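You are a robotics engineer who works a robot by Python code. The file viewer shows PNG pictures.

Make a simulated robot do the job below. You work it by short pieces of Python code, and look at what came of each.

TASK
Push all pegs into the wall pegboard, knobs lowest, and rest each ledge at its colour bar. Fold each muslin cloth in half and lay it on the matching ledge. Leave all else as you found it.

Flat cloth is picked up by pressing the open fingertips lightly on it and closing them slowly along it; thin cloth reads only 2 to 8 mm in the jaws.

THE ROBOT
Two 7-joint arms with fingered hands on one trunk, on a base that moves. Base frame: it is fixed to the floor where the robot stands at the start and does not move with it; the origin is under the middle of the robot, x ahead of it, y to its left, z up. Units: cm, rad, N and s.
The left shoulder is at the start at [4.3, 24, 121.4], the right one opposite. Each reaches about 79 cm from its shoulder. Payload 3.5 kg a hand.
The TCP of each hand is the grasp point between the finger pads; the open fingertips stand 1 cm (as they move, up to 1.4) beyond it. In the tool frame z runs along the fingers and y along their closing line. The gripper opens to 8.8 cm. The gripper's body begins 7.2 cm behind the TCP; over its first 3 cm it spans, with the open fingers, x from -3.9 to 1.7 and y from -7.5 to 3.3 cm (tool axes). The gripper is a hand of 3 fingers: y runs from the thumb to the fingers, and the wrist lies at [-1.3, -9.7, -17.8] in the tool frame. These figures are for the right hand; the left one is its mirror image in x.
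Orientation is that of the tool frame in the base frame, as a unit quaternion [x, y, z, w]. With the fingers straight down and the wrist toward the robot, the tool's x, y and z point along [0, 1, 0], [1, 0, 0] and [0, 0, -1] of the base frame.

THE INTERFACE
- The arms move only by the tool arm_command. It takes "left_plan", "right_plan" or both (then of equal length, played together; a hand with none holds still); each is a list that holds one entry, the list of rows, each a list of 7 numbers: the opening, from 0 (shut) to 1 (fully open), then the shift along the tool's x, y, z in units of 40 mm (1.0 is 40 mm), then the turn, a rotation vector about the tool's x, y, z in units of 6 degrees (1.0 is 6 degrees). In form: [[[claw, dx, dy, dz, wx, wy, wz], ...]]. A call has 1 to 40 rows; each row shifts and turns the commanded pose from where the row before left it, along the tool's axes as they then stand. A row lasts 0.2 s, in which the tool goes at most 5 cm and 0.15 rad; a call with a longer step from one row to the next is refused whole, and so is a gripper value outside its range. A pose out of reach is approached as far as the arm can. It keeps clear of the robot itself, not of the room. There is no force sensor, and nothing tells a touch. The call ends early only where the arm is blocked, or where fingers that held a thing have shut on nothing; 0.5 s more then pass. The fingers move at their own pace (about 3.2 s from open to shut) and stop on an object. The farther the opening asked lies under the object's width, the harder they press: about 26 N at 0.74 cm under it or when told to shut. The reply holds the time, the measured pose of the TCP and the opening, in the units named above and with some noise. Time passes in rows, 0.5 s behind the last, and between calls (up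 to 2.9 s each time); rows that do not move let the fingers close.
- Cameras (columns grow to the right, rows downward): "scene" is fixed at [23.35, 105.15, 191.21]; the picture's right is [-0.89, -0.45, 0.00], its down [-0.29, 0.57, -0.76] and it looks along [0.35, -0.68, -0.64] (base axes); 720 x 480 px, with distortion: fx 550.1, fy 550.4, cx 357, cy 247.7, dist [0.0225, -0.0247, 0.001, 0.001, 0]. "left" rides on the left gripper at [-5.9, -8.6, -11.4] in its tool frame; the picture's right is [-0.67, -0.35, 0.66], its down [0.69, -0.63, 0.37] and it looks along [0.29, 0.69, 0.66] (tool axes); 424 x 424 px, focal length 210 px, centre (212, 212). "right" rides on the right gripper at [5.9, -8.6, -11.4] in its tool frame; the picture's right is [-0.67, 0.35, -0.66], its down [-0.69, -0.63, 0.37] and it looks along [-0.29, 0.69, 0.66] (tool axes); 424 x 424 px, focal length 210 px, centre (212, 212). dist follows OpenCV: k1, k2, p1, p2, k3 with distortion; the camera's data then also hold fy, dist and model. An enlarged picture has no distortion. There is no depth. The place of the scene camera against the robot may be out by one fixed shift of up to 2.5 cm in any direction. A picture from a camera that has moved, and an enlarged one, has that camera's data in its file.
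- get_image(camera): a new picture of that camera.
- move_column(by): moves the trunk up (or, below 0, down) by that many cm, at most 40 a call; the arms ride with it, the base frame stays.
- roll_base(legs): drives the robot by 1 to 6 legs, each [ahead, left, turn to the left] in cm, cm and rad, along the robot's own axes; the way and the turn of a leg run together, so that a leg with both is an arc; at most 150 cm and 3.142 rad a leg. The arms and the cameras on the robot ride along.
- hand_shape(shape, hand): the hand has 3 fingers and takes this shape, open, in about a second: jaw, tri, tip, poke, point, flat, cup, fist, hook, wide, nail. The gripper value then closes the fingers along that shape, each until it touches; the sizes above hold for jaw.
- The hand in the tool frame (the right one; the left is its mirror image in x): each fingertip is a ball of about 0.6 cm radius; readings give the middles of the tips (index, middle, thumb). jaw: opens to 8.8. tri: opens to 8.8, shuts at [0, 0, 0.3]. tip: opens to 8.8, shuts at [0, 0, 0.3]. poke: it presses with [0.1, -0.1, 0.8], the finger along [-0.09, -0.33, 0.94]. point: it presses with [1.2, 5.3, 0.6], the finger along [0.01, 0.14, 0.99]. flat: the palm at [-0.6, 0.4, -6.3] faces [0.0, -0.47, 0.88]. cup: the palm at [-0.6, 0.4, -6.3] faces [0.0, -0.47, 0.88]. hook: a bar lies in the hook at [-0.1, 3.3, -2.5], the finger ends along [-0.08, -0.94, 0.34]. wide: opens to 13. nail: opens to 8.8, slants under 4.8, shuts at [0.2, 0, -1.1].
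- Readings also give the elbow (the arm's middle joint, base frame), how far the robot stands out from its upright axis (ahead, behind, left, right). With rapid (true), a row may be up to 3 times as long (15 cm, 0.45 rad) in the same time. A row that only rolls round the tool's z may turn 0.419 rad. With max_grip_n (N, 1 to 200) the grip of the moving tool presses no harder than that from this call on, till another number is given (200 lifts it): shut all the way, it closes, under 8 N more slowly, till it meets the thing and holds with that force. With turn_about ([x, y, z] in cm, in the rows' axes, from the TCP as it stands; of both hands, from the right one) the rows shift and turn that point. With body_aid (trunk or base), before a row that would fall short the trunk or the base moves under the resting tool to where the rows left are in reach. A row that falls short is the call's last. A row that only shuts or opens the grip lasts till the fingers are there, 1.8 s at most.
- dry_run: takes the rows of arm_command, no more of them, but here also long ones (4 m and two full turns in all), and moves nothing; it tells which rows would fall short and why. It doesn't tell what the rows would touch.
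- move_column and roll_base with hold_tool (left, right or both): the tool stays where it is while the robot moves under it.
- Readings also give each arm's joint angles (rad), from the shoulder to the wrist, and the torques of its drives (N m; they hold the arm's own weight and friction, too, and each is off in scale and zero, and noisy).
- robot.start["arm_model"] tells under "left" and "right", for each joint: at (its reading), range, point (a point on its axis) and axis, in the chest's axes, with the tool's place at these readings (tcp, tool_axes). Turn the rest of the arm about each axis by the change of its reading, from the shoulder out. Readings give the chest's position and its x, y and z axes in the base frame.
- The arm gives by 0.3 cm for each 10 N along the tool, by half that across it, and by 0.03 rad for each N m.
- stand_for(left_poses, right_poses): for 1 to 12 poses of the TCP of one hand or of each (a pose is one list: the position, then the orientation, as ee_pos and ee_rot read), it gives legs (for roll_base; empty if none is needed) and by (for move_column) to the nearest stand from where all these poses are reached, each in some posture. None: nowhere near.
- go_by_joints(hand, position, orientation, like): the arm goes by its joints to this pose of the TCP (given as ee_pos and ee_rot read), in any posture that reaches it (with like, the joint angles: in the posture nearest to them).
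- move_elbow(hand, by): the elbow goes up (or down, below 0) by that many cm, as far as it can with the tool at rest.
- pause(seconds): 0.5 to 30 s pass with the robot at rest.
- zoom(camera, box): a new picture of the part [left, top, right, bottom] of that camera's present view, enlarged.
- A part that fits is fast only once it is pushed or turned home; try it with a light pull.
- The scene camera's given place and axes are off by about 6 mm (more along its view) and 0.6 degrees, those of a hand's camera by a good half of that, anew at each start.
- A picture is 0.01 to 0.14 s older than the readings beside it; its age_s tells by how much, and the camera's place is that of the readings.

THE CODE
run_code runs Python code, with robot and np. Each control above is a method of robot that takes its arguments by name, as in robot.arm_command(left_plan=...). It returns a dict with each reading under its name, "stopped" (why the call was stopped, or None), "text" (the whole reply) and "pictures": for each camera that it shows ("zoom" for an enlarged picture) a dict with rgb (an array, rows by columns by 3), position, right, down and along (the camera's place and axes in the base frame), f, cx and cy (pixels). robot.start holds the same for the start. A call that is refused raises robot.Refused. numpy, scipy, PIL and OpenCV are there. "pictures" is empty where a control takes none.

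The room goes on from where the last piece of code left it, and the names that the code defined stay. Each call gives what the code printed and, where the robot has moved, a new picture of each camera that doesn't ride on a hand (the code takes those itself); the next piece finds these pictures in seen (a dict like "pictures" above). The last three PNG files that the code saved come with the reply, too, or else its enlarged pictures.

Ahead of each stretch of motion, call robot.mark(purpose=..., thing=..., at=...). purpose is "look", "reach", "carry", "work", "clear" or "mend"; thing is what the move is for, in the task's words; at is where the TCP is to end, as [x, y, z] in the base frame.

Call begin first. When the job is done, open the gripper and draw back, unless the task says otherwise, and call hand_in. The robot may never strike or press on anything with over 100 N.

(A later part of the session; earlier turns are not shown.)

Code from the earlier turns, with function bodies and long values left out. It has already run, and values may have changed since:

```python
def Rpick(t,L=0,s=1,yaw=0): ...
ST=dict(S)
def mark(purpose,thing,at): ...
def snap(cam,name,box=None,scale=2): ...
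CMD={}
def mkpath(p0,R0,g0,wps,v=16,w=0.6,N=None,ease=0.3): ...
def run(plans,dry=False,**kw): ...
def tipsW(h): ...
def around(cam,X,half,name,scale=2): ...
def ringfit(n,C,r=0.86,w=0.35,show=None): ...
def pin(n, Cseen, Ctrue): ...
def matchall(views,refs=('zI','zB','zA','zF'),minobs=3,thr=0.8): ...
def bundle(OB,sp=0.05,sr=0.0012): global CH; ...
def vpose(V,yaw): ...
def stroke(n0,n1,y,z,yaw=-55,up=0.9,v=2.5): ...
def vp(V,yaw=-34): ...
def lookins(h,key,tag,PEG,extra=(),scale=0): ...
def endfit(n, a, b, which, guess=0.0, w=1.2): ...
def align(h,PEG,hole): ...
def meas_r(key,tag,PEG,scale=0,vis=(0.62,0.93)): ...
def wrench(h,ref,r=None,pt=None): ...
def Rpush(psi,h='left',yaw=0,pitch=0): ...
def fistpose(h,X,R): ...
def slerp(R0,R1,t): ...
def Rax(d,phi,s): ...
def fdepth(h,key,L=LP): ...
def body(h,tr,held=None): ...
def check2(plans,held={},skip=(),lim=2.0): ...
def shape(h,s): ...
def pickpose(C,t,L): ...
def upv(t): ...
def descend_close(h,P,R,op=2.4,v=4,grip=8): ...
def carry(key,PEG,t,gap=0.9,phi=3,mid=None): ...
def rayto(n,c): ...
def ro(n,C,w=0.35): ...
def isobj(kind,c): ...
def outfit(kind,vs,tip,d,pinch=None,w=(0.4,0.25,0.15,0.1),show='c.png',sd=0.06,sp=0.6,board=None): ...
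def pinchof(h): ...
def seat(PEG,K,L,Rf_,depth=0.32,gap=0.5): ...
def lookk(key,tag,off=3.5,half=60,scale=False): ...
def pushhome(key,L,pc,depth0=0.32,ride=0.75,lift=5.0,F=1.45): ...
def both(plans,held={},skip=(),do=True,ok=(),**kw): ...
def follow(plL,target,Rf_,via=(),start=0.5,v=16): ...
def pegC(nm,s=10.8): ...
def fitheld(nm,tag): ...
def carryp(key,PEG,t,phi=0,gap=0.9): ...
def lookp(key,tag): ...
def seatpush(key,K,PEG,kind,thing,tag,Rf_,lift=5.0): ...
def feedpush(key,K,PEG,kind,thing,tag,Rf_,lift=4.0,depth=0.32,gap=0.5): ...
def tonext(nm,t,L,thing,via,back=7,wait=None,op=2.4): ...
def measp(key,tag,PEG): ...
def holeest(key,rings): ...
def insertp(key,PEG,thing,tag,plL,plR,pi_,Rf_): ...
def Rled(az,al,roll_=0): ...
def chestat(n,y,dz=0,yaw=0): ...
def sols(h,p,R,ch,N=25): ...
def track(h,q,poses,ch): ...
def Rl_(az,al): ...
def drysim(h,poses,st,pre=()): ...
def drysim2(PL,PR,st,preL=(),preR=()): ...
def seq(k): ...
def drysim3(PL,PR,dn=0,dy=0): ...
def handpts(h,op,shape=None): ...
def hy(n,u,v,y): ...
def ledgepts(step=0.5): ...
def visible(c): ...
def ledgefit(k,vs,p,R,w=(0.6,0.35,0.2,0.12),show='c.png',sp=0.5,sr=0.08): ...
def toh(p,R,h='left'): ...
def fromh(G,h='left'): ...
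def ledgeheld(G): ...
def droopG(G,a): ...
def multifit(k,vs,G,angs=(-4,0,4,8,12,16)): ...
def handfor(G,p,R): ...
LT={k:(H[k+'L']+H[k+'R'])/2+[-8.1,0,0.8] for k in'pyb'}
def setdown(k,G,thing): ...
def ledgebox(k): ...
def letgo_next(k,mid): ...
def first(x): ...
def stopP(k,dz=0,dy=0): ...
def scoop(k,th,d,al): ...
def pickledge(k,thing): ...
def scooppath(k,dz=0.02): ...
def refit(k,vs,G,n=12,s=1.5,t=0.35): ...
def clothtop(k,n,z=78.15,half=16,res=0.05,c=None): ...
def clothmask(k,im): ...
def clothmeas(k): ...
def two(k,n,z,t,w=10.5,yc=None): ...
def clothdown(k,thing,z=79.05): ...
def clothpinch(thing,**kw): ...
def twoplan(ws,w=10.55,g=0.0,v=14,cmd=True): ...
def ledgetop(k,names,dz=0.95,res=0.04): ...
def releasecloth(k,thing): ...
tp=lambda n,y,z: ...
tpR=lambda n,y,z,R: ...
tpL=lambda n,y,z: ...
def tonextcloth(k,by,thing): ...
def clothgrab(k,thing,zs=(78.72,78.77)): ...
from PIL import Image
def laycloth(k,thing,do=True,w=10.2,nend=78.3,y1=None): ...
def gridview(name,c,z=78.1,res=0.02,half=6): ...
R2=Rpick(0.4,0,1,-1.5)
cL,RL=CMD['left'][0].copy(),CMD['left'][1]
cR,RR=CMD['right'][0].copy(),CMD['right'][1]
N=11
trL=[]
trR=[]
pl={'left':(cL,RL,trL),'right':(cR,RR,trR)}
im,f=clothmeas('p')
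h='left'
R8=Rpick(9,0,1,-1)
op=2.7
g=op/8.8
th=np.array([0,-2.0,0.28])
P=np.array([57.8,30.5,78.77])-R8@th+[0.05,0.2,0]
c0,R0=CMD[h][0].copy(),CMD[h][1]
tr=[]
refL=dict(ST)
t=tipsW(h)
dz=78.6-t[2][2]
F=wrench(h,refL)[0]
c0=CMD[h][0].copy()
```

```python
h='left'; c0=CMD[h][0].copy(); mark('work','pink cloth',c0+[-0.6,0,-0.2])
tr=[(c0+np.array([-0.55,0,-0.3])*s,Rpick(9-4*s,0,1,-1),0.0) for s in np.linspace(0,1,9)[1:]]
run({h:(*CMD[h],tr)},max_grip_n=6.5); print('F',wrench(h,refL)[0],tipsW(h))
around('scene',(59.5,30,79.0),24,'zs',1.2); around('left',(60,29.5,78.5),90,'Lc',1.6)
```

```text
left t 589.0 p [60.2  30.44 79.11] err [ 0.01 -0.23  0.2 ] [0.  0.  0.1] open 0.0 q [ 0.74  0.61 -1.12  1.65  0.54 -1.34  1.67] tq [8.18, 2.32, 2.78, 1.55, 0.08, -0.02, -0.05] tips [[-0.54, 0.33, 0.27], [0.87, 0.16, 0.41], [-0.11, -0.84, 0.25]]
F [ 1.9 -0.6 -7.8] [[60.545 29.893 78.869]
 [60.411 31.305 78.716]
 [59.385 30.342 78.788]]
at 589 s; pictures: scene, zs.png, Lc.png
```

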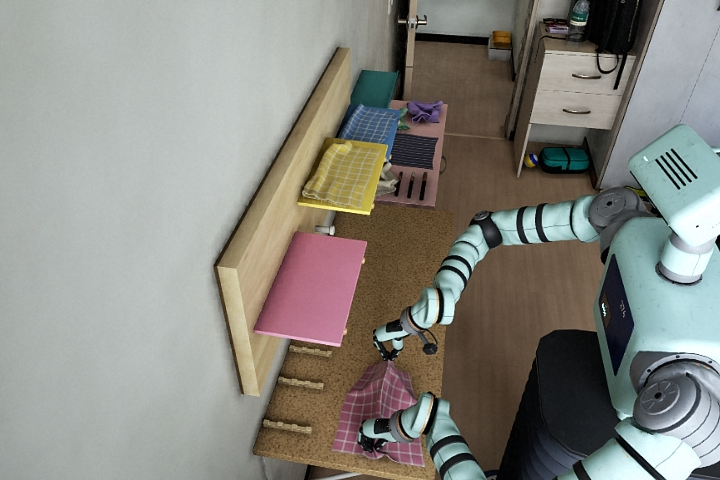

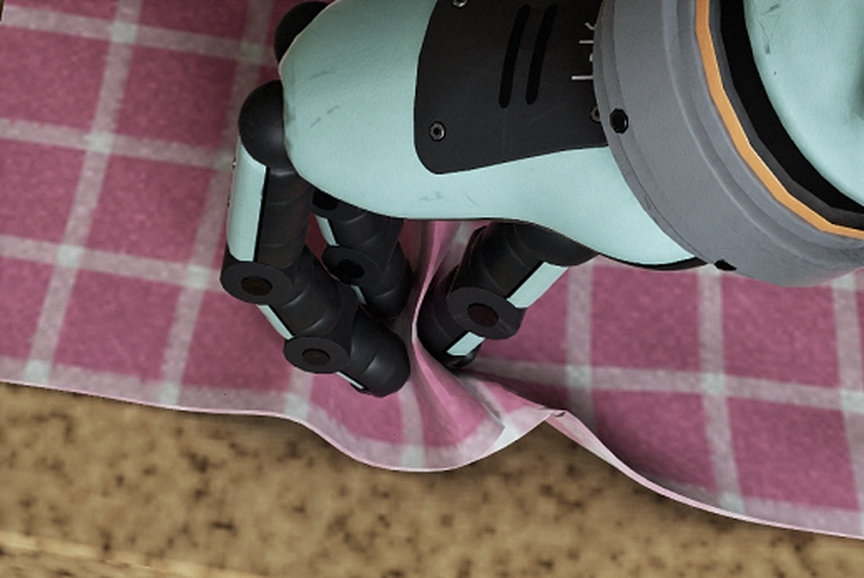

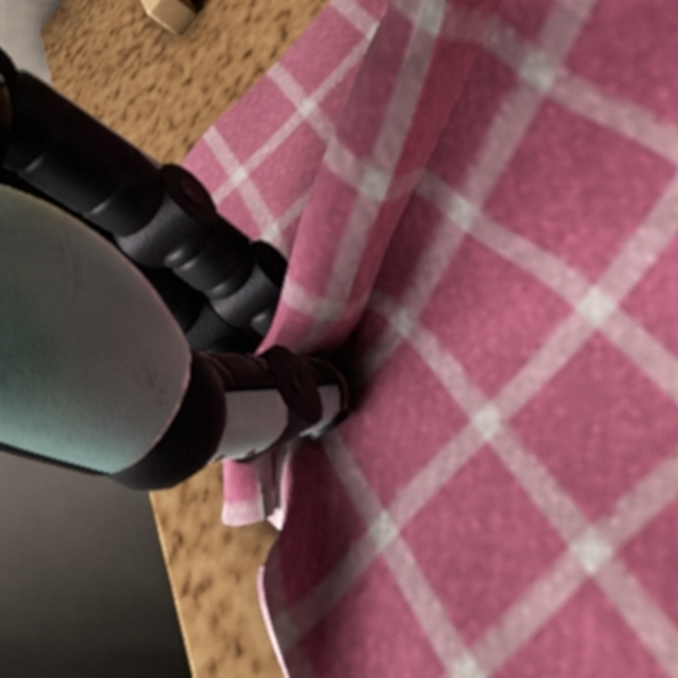

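```python
cL,RL=CMD['left'][0].copy(),CMD['left'][1]; cR,RR=CMD['right'][0].copy(),CMD['right'][1]
mark('carry','pink cloth',(59.8,31.3,95)); Rf=Rpick(5)
zl=[78.95,79.1,79.5,80.2,81.2,82.5,84,85.6,87.2,88.8,90.4,91.9,93.2,94.3,95]; trL=[];trR=[]
for z in zl:
    s=(z-78.9)/16.1; zr=cR[2]+(95-cR[2])*s**1.6; dz=zr-z; D=np.sqrt(max(19.55**2-dz**2,17.45**2)); yc=(cL[1]+cR[1])/2-0.4*s
    trL.append((np.array([cL[0]+(59.6-cL[0])*s,yc+D/2,z]),slerp(RL,Rf,s),0.0)); trR.append((np.array([cR[0]+(59.8-cR[0])*s,yc-D/2,zr]),slerp(RR,Rf,s),0.0))
r=both({'left':(cL,RL,trL),'right':(cR,RR,trR)},ok=[('thumb','table'),('idx','table'),('mid','table')],max_grip_n=10)
around('scene',(59.5,22,88),70,'zs',1.5); snap('left','Lc'); snap('right','Rc')
```

```text
left rows 15 ikerr 0.00 step 0.05 q [ 0.89  0.76 -0.91  2.    1.   -1.8   1.77] elb [ 37.  59. 108.] near: {('thumb', 'table'): (0.13, 0), ('idx', 'table'): (0.19, 0), ('mid', 'table'): (0.19, 0)}
right rows 15 ikerr 0.00 step 0.02 q [ 1.04  0.67 -1.07  1.93  1.03 -1.82  1.9 ] elb [ 40. -17. 110.] near: {}
arms: {}
dry: ok
left t 592.5 p [59.62 31.13 94.96] err [ 0.02 -0.15 -0.04] [-0.1 -0.1 -0. ] open 0.0 q [ 0.89  0.76 -0.92  2.01  1.   -1.81  1.78] tq [10.99, 3.23, 5.35, 2.13, -0.39, -0.12, -0.03] tips [[-0.75, 0.11, 0.31], [0.98, -0.15, 0.38], [-0.11, -0.84, 0.25]]
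right t 592.5 p [59.84 11.55 95.06] err [ 0.04 -0.18  0.06] [ 0.2 -0.  -0. ] open 0.0 q [ 1.04  0.69 -1.07  1.94  1.03 -1.82  1.92] tq [11.78, 3.04, 4.99, 1.94, -0.3, -0.17, 0.06] tips [[0.5, -0.29, 0.2], [-1.09, -0.27, 0.24], [0.03, -1.23, 0.28]]
at 593 s; pictures: scene, zs.png, Lc.png, Rc.png
```

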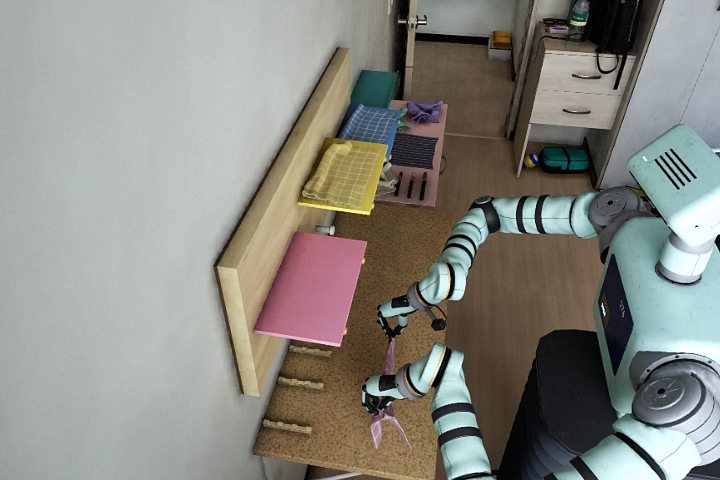

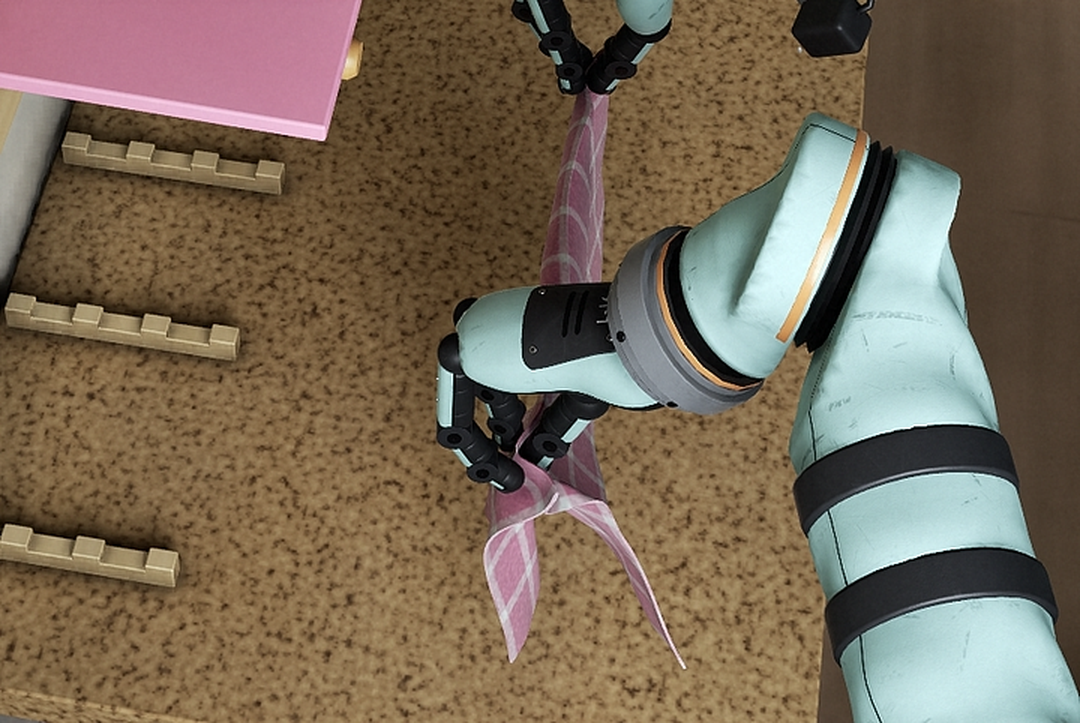

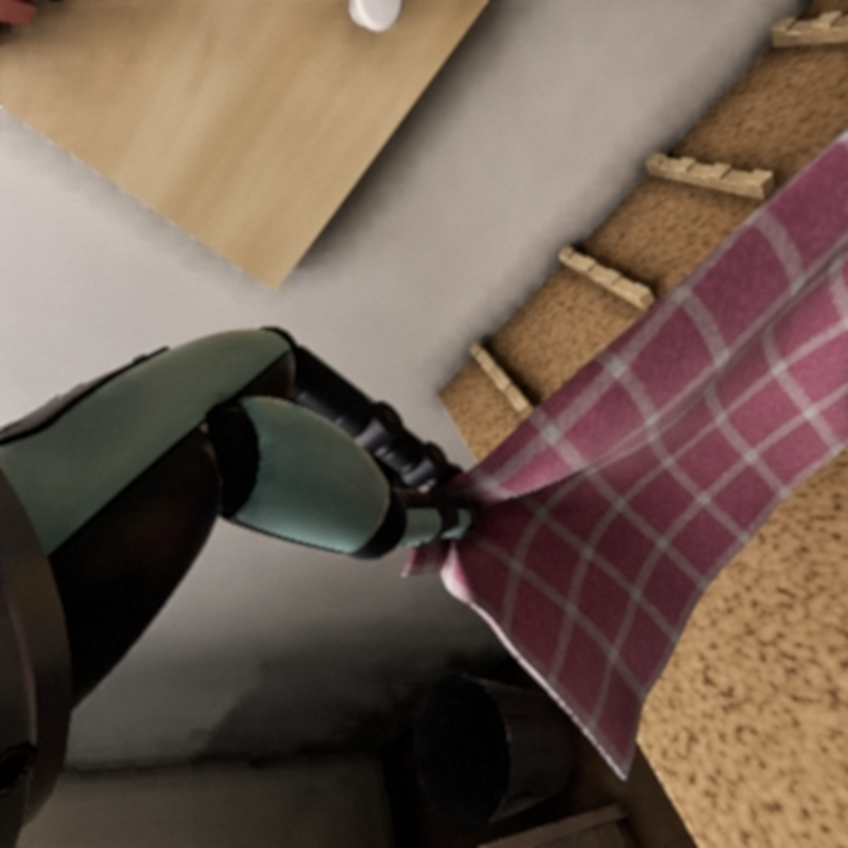

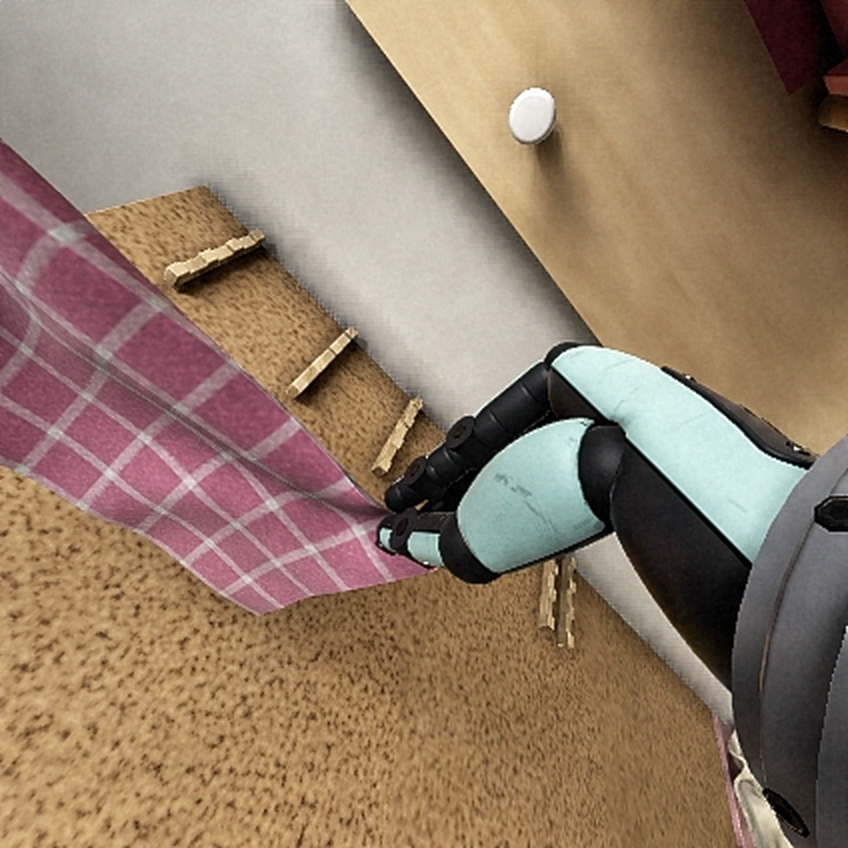

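```python
k='p'; y0=(CMD['left'][0][1]+CMD['right'][0][1])/2; y1=18.3; zt_=LT[k][2]+0.8; z0=CMD['left'][0][2]
ws=[(58.8,y0+0.6*(y1-y0),z0+0.55*(zt_-z0),12,0,14),(59.8,y1,zt_+1.8,20,0,14),(63.5,y1,zt_+4.0,23,0,9),(72,y1,zt_+3.4,28,0,7),(78.2,y1,zt_+2.0,34,0,6)]
pls=twoplan(ws,w=9.8); mark('carry','pink cloth',pls['left'][2][-1][0]); r=both(pls)
around('scene',LT['p']+[0,0,1],70,'zs',1.5); snap('left','Lc'); snap('right','Rc')
```

```text
left rows 24 ikerr 0.00 step 0.09 q [ 1.35  0.63 -0.85  1.49  0.72 -1.44  1.48] elb [ 44.  52. 119.] near: {('thumb', 'Lp'): (0.92, 23)}
right rows 24 ikerr 0.00 step 0.08 q [ 1.36  0.7  -0.88  1.52  0.75 -1.4   1.48] elb [ 43. -15. 119.] near: {('thumb', 'Lp'): (0.92, 23)}
arms: {}
dry: ok
left t 598.7 p [ 78.14  27.82 117.66] err [-0.06 -0.28 -0.02] [ 0.3  0.1 -0.2] open 0.0 q [ 1.34  0.62 -0.82  1.51  0.72 -1.46  1.47] tq [14.78, 4.21, 5.62, 1.23, -0.49, -0.01, -0.02] tips [[-0.75, 0.11, 0.31], [0.98, -0.15, 0.38], [-0.11, -0.84, 0.25]]
right t 598.7 p [ 78.16   8.28 117.64] err [-0.04 -0.22 -0.03] [ 0.2 -0.1  0. ] open 0.0 q [ 1.34  0.7  -0.85  1.54  0.74 -1.41  1.48] tq [14.93, 4.34, 5.38, 1.13, -0.42, 0.02, 0.11] tips [[0.5, -0.29, 0.2], [-1.09, -0.29, 0.22], [0.03, -1.23, 0.28]]
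at 599 s; pictures: scene, zs.png, Lc.png, Rc.png
```

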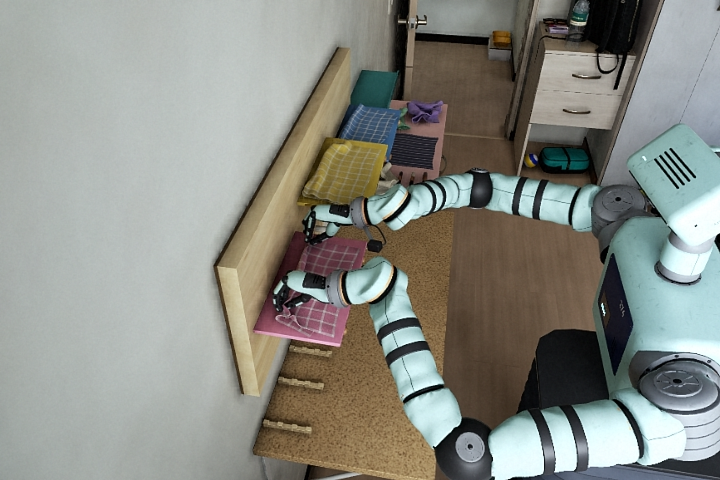

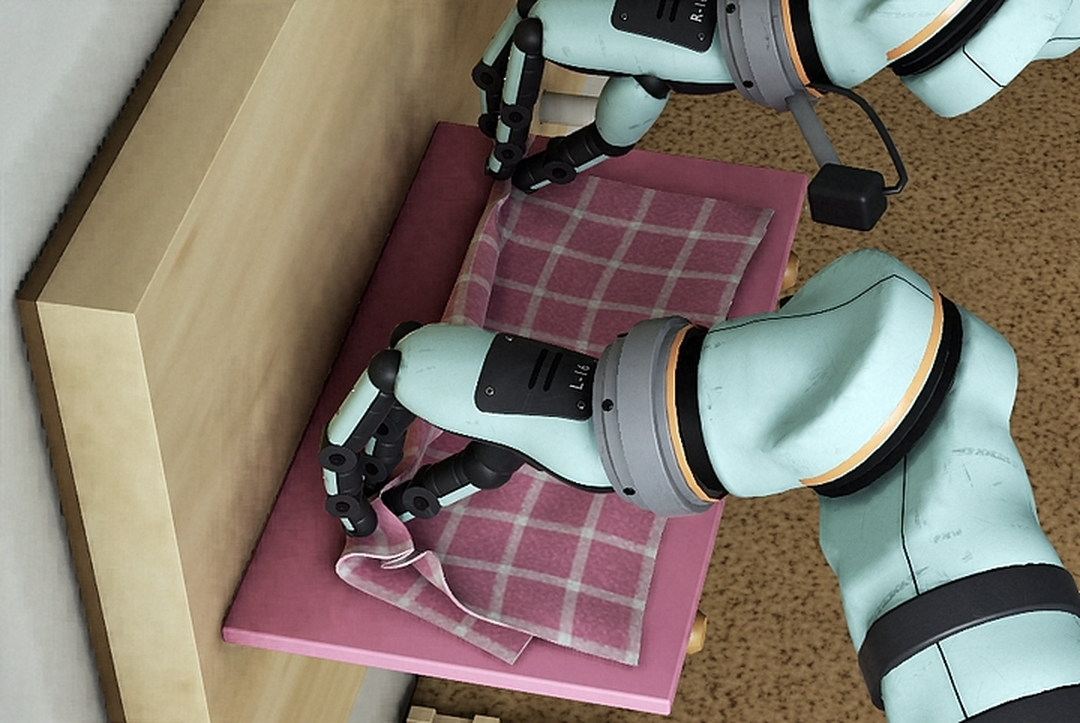

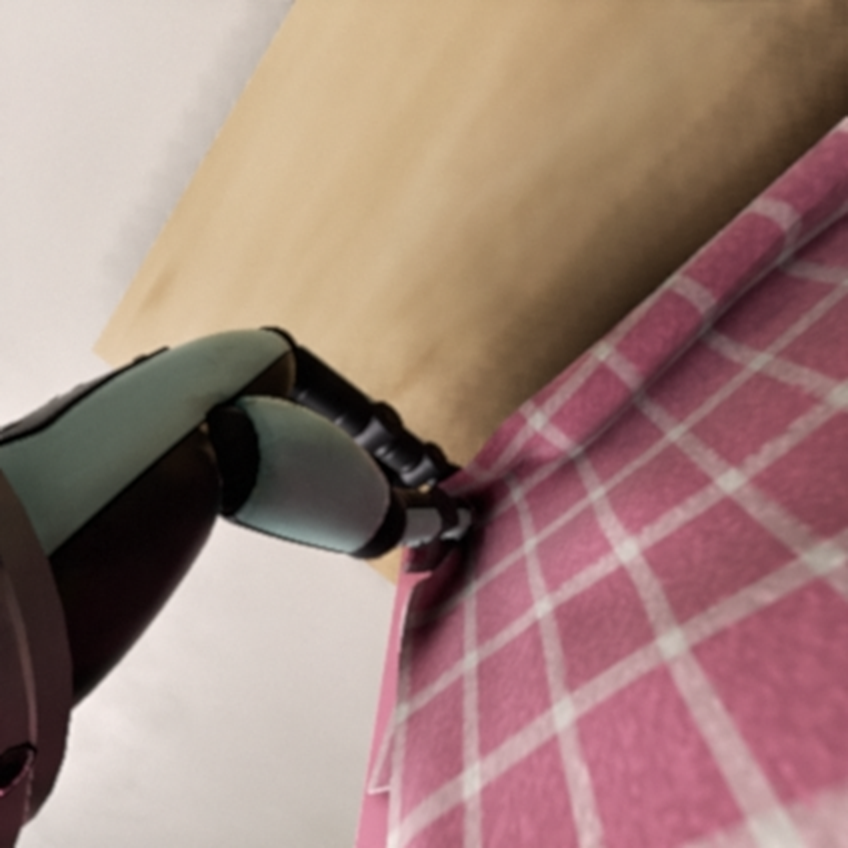

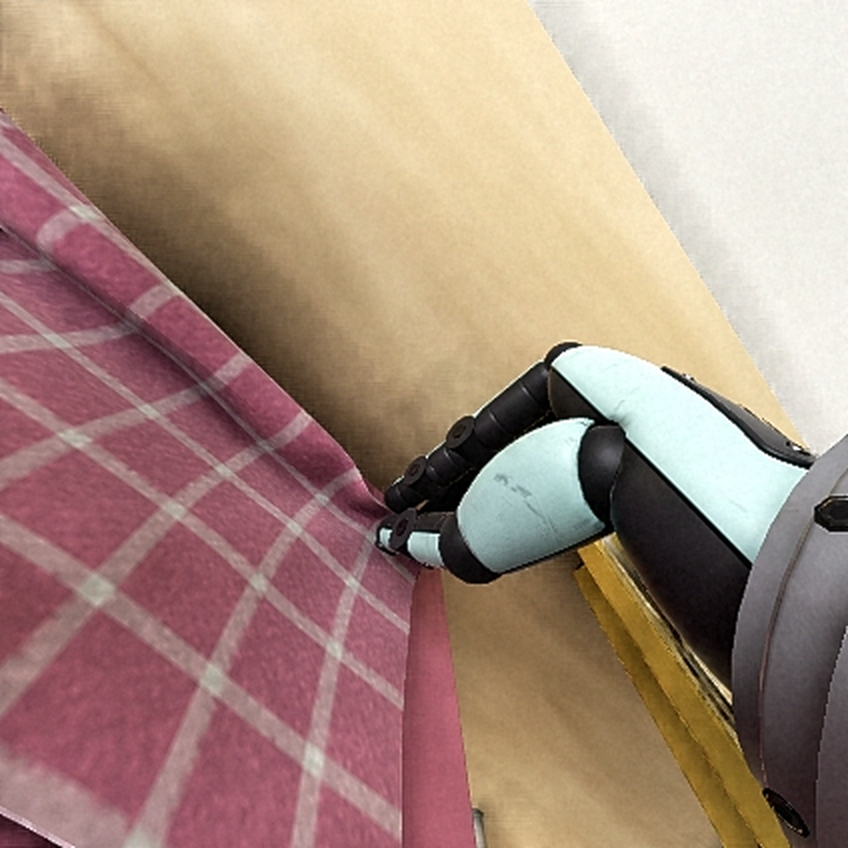

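```python
print([ (j['range'] if 'range' in j else j) for j in robot.start['arm_model']['left']['joints']] if isinstance(robot.start['arm_model']['left'],dict) and 'joints' in robot.start['arm_model']['left'] else robot.start['arm_model']['left'])
zt=115.5
wsA=[(75.5,18.3,zt+6.5,30,0,8),(71,18.3,zt+9.5,27,0,10),(66,18.3,zt+10,24,0,10),(61.5,18.3,zt+8.2,16,0,9)]
pA=twoplan(wsA,w=9.8); both(pA,do=False)
wsB=wsA+[(66,18.3,zt+7.6,10,0,7),(72.5,18.3,zt+7.0,10,0,6),(76,18.3,zt+5.6,12,0,5),(77.6,18.3,zt+4.6,14,0,4)]
pB=twoplan(wsB,w=9.8); both(pB,do=False)
```

```text
{'at': [0.54105, -0.17959, 0.14957, 2.14204, 0.71, -2.43788, 0.81838], 'range': [[-1.15192, 2.96706], [-0.40143, 2.56563], [-2.56563, 2.56563], [0.03491, 2.51327], [-2.86234, 2.86234], [-2.86234, 2.86234], [-3.00197, 3.00197]], 'point': [[3.74, 17.29, 0.11], [4.76, 23.94, 0.38], [8.91, 21.99, -7.41], [21.12, 17.42, -24.21], [28.13, 17.9, -17.68], [37.74, 20.06, -0.92], [41.37, 20.07, -5.05]], 'axis': [[0.0006, -0.9553, -0.2956], [0.8562, -0.1522, 0.4938], [-0.4587, 0.216, 0.8619], [-0.1076, -0.9764, 0.1874], [-0.494, -0.1111, -0.8623], [-0.8047, -0.5921, -0.0427], [-0.6601, -0.0019, 0.7512]], 'slides': [False, False, False, False, False, False, False], 'tcp': [48.73, 18.83, -17.93], 'tool_axes': [[-0.0005, 1.0, 0.002], [0.9972, 0.0004, 0.0751], [0.0751, 0.002, -0.9972]]}
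left rows 13 ikerr 0.00 step 0.11 q [ 1.49  0.78 -0.72  1.95  1.65 -2.28  1.99] elb [ 43.  54. 125.] near: {}
right rows 13 ikerr 0.00 step 0.10 q [ 1.51  0.88 -0.77  1.98  1.65 -2.17  1.94] elb [ 42. -18. 126.] near: {}
arms: {}
dry: ok
left rows 28 ikerr 0.00 step 0.13 q [ 1.51  0.54 -0.72  1.21  1.17 -1.69  1.29] elb [ 45.  48. 123.] near: {}
right rows 28 ikerr 0.00 step 0.12 q [ 1.52  0.6  -0.76  1.23  1.21 -1.66  1.28] elb [ 45. -11. 123.] near: {}
arms: {}
dry: ok
at 599 s; pictures: scene
```

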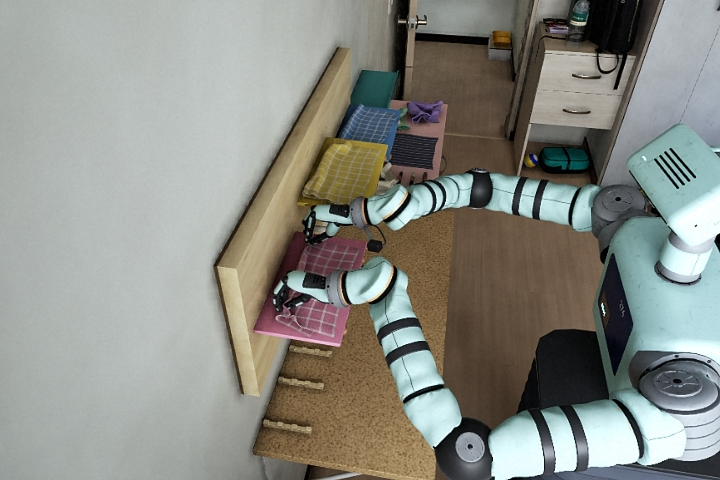

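```python
pA=twoplan([(75.5,18.3,zt+6.3,24,0,7),(71,18.3,zt+10.0,12,0,7)],w=9.8); mark('mend','pink cloth',pA['left'][2][-1][0]); r=both(pA)
around('scene',LT['p']+[-3,5,3],60,'zs',1.5); snap('left','Lc'); snap('right','Rc')
```

```text
left rows 10 ikerr 0.00 step 0.09 q [ 1.57  0.64 -0.69  1.45  1.45 -2.03  1.54] elb [ 45.  50. 126.] near: {}
right rows 10 ikerr 0.00 step 0.09 q [ 1.58  0.72 -0.75  1.47  1.49 -1.96  1.52] elb [ 44. -13. 126.] near: {}
arms: {}
dry: ok
left t 601.9 p [ 70.92  27.89 125.43] err [-0.08 -0.21 -0.07] [-0.1  0.2 -0.3] open 0.0 q [ 1.57  0.63 -0.67  1.46  1.45 -2.05  1.55] tq [14.41, 3.98, 4.92, 0.95, -0.34, 0.01, -0.02] tips [[-0.75, 0.11, 0.31], [0.98, -0.15, 0.38], [-0.04, -0.83, 0.35]]
right t 601.9 p [ 70.81   8.37 125.5 ] err [-0.19 -0.13 -0.  ] [ 0.3 -0.   0.2] open 0.0 q [ 1.59  0.74 -0.76  1.5   1.51 -1.96  1.54] tq [15.03, 4.39, 4.8, 0.01, -0.25, -0.01, 0.08] tips [[0.5, -0.29, 0.2], [-1.09, -0.29, 0.22], [0.03, -1.23, 0.28]]
at 602 s; pictures: scene, zs.png, Lc.png, Rc.png
```

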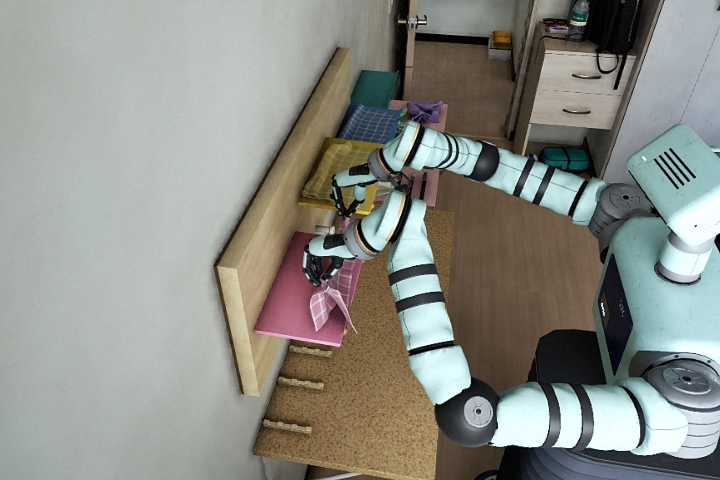

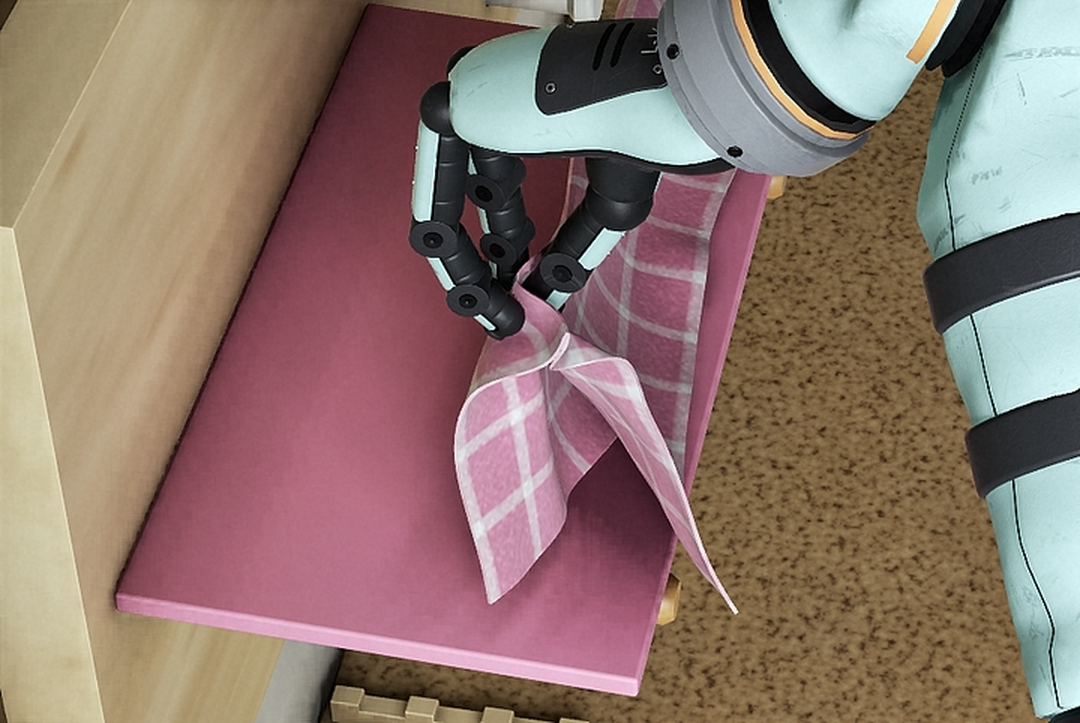

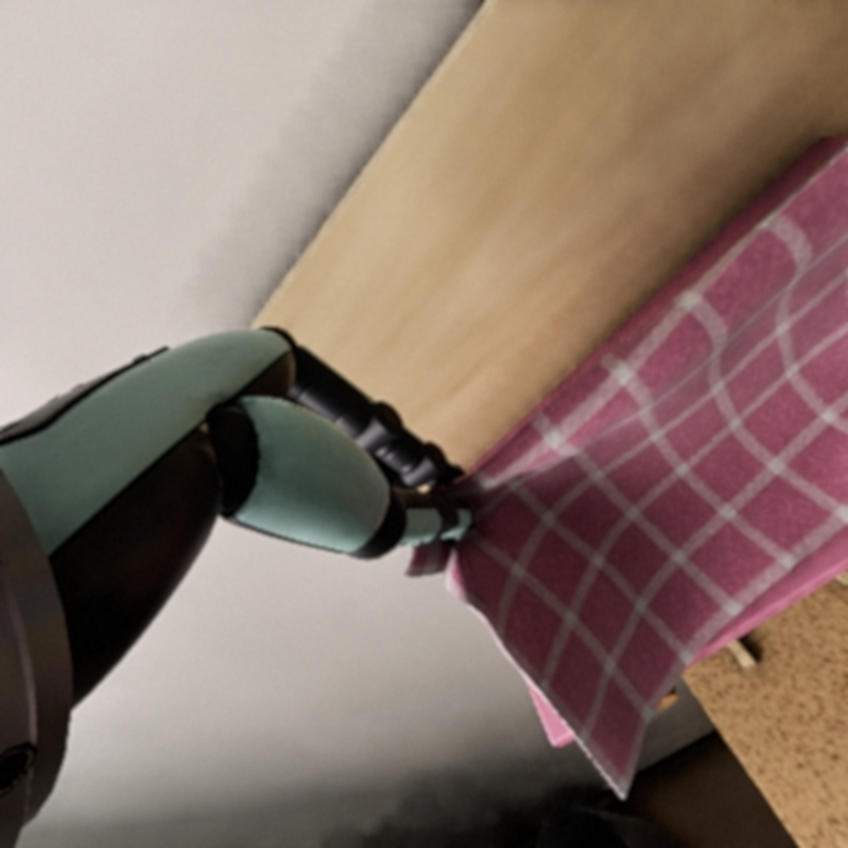

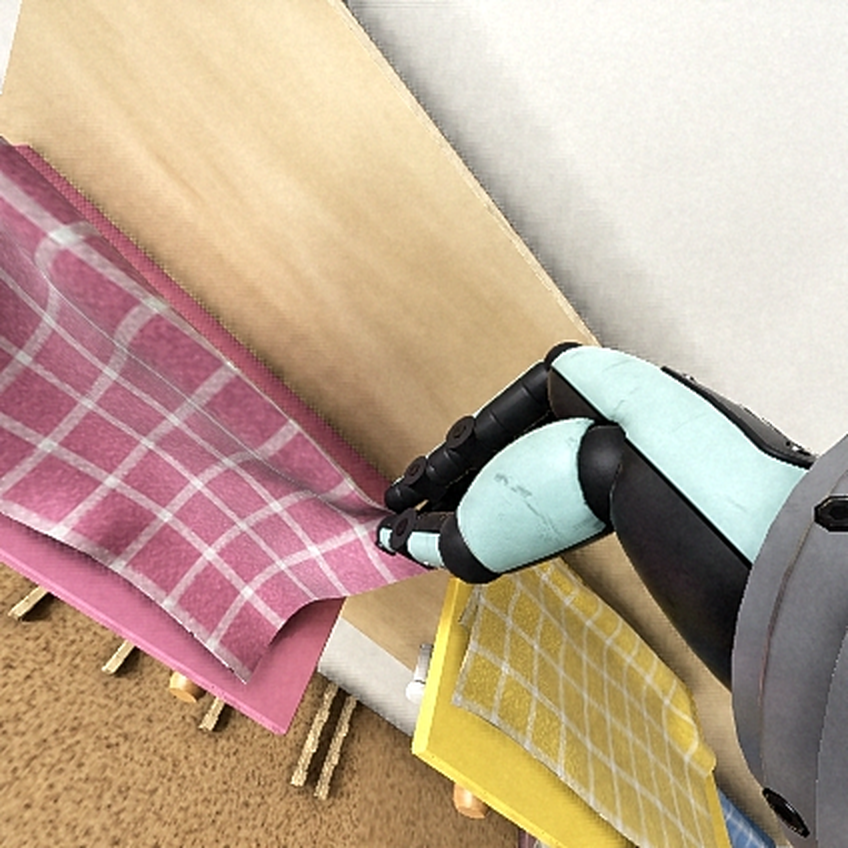

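```python
pB=twoplan([(74.8,18.3,zt+7.6,10,0,5),(77.6,18.3,zt+4.7,12,0,4)],w=9.8); mark('carry','pink cloth',pB['left'][2][-1][0]); r=both(pB)
around('scene',LT['p']+[-1,5,3],60,'zs',1.5); snap('left','Lc'); snap('right','Rc')
```

```text
left rows 12 ikerr 0.00 step 0.04 q [ 1.54  0.53 -0.73  1.16  1.21 -1.71  1.28] elb [ 45.  47. 123.] near: {}
right rows 12 ikerr 0.00 step 0.04 q [ 1.55  0.61 -0.8   1.19  1.28 -1.66  1.27] elb [ 45. -11. 124.] near: {}
arms: {}
dry: ok
left t 605.6 p [ 77.55  27.87 120.17] err [-0.05 -0.23 -0.03] [-0.1  0.  -0.3] open 0.0 q [ 1.53  0.53 -0.7   1.18  1.21 -1.73  1.28] tq [16.08, 3.71, 4.94, 2.12, -0.27, -0.01, 0.01] tips [[-0.75, 0.11, 0.31], [0.98, -0.15, 0.38], [-0.04, -0.83, 0.35]]
right t 605.6 p [ 77.52   8.3  120.15] err [-0.08 -0.2  -0.05] [ 0.4 -0.1  0.2] open 0.0 q [ 1.54  0.62 -0.78  1.22  1.28 -1.67  1.28] tq [15.83, 4.93, 4.41, 1.37, -0.3, 0.08, 0.17] tips [[0.5, -0.29, 0.2], [-1.09, -0.29, 0.22], [0.03, -1.23, 0.28]]
at 606 s; pictures: scene, zs.png, Lc.png, Rc.png
```

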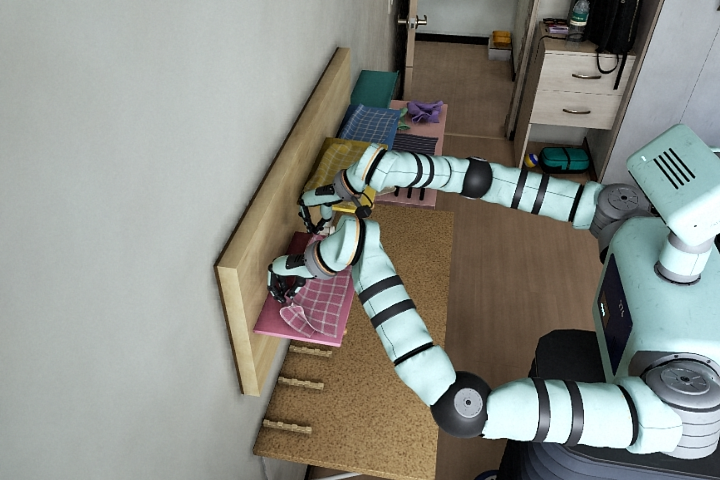

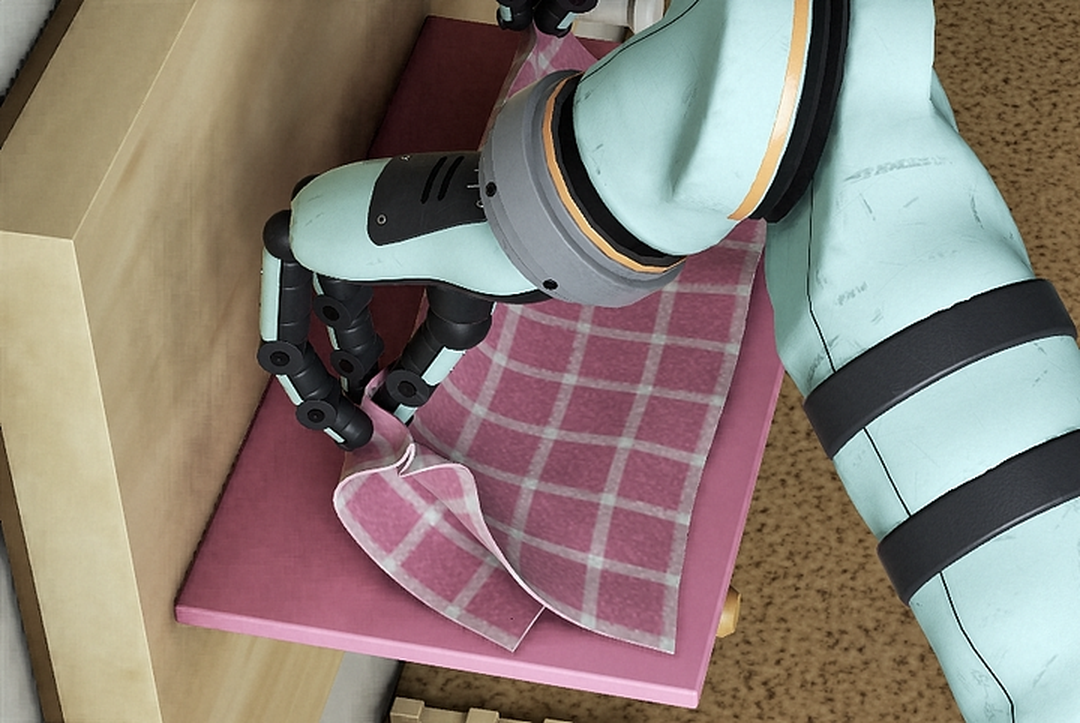

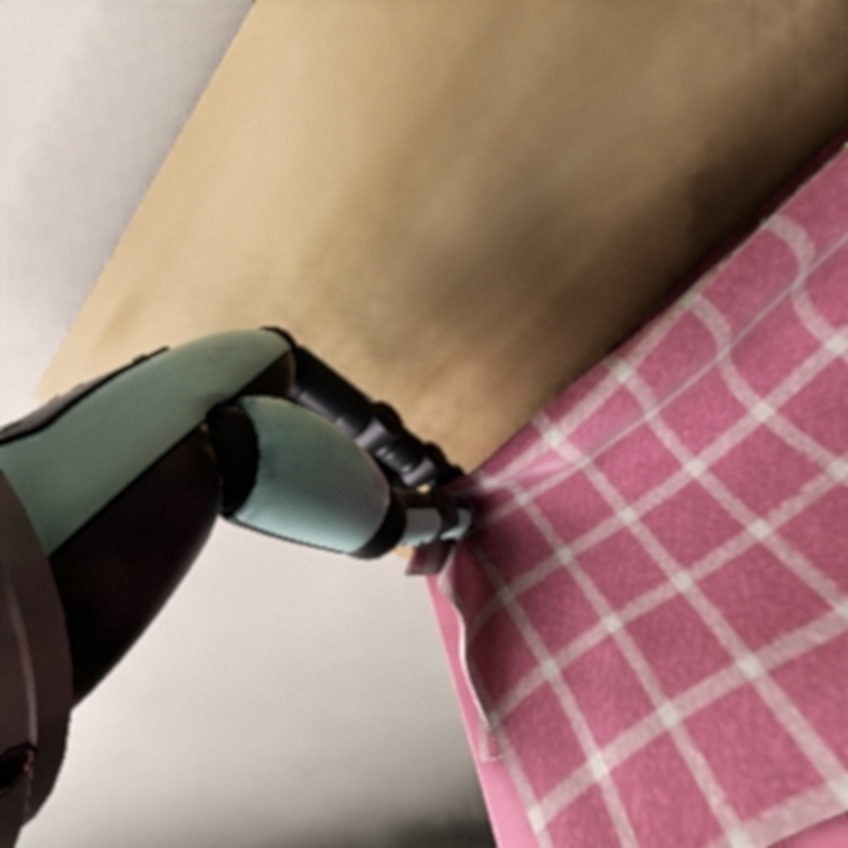

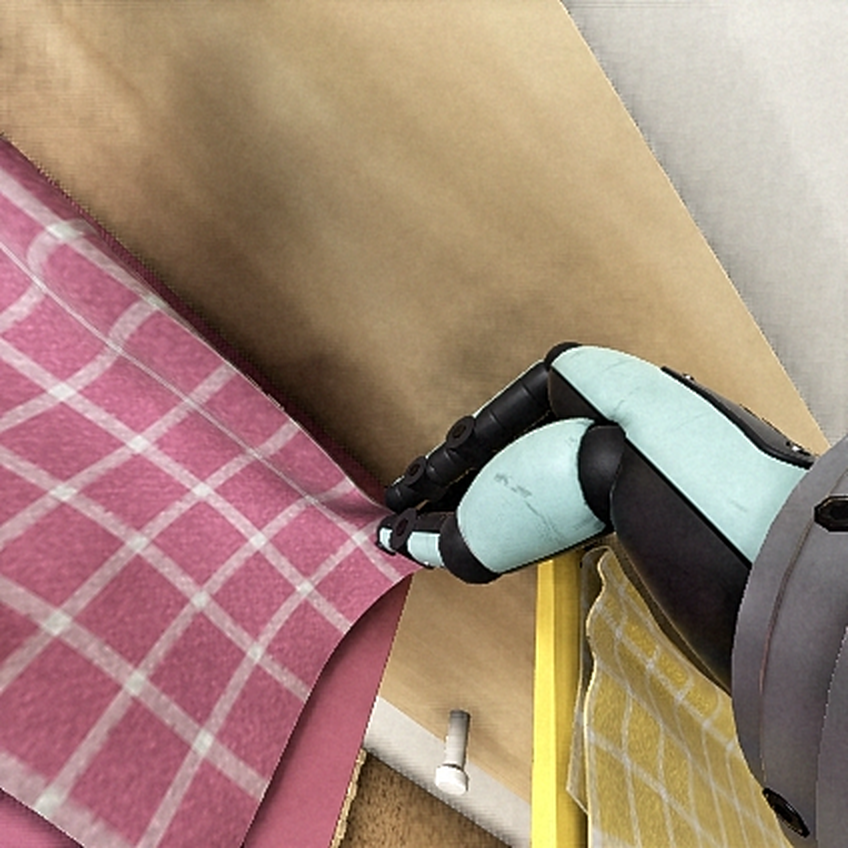

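```python
op=2.0; pls={}
for h in('left','right'):
    p0,R0_=CMD[h]; a=p0+[-0.1,0,0.15]
    tr=[(a,R0_,op/8.8)]*4
    tr+=mkpath(a,R0_,op/8.8,[(p0+[-0.3,0,2.0],R0_,op,5),(p0+[-5,0,3.6],Rpick(17),op,10),(p0+[-11,0,3.5],Rpick(23),op,14),((61,p0[1],p0[2]+2.0),Rpick(28),3.3,12)],N=12)
    pls[h]=(p0,R0_,tr)
mark('clear','pink cloth',pls['left'][2][-1][0]); r=both(pls)
around('scene',LT['p']+[0,0,1],65,'zc',1.5); snap('left','Lc'); snap('right','Rc',None,0); ledgetop('p',['Lc','Rc','zc'],dz=0.6)
```

```text
left rows 16 ikerr 0.00 step 0.15 q [ 1.39  0.79 -0.75  2.14  1.36 -2.24  2.03] elb [ 43.  56. 122.] near: {('mpip', 'board'): (0.44, 3)}
right rows 16 ikerr 0.00 step 0.15 q [ 1.43  0.91 -0.82  2.17  1.36 -2.11  2.01] elb [ 41. -20. 124.] near: {('mpip', 'board'): (0.44, 3)}
arms: {}
dry: ok
left t 609.2 p [ 60.91  27.91 122.1 ] err [-0.09 -0.19 -0.1 ] [-0.  -0.1 -0.1] open 3.03 q [ 1.39  0.79 -0.75  2.14  1.37 -2.26  2.04] tq [12.07, 2.66, 5.06, -0.39, -0.45, -0.28, 0.01] tips [[-0.49, 2.24, 0.36], [0.88, 2.17, 0.29], [0.02, -2.29, 0.28]]
right t 609.2 p [ 60.92   8.27 122.21] err [-0.08 -0.23  0.01] [ 0.2 -0.2  0.2] open 3.29 q [ 1.42  0.92 -0.79  2.18  1.36 -2.12  2.  ] tq [11.28, 3.88, 4.7, -0.52, -0.39, -0.2, 0.12] tips [[0.52, 2.22, 0.28], [-0.86, 2.21, 0.28], [-0.02, -2.33, 0.14]]
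at 609 s; pictures: scene, zc.png, Lc.png, c.png
```

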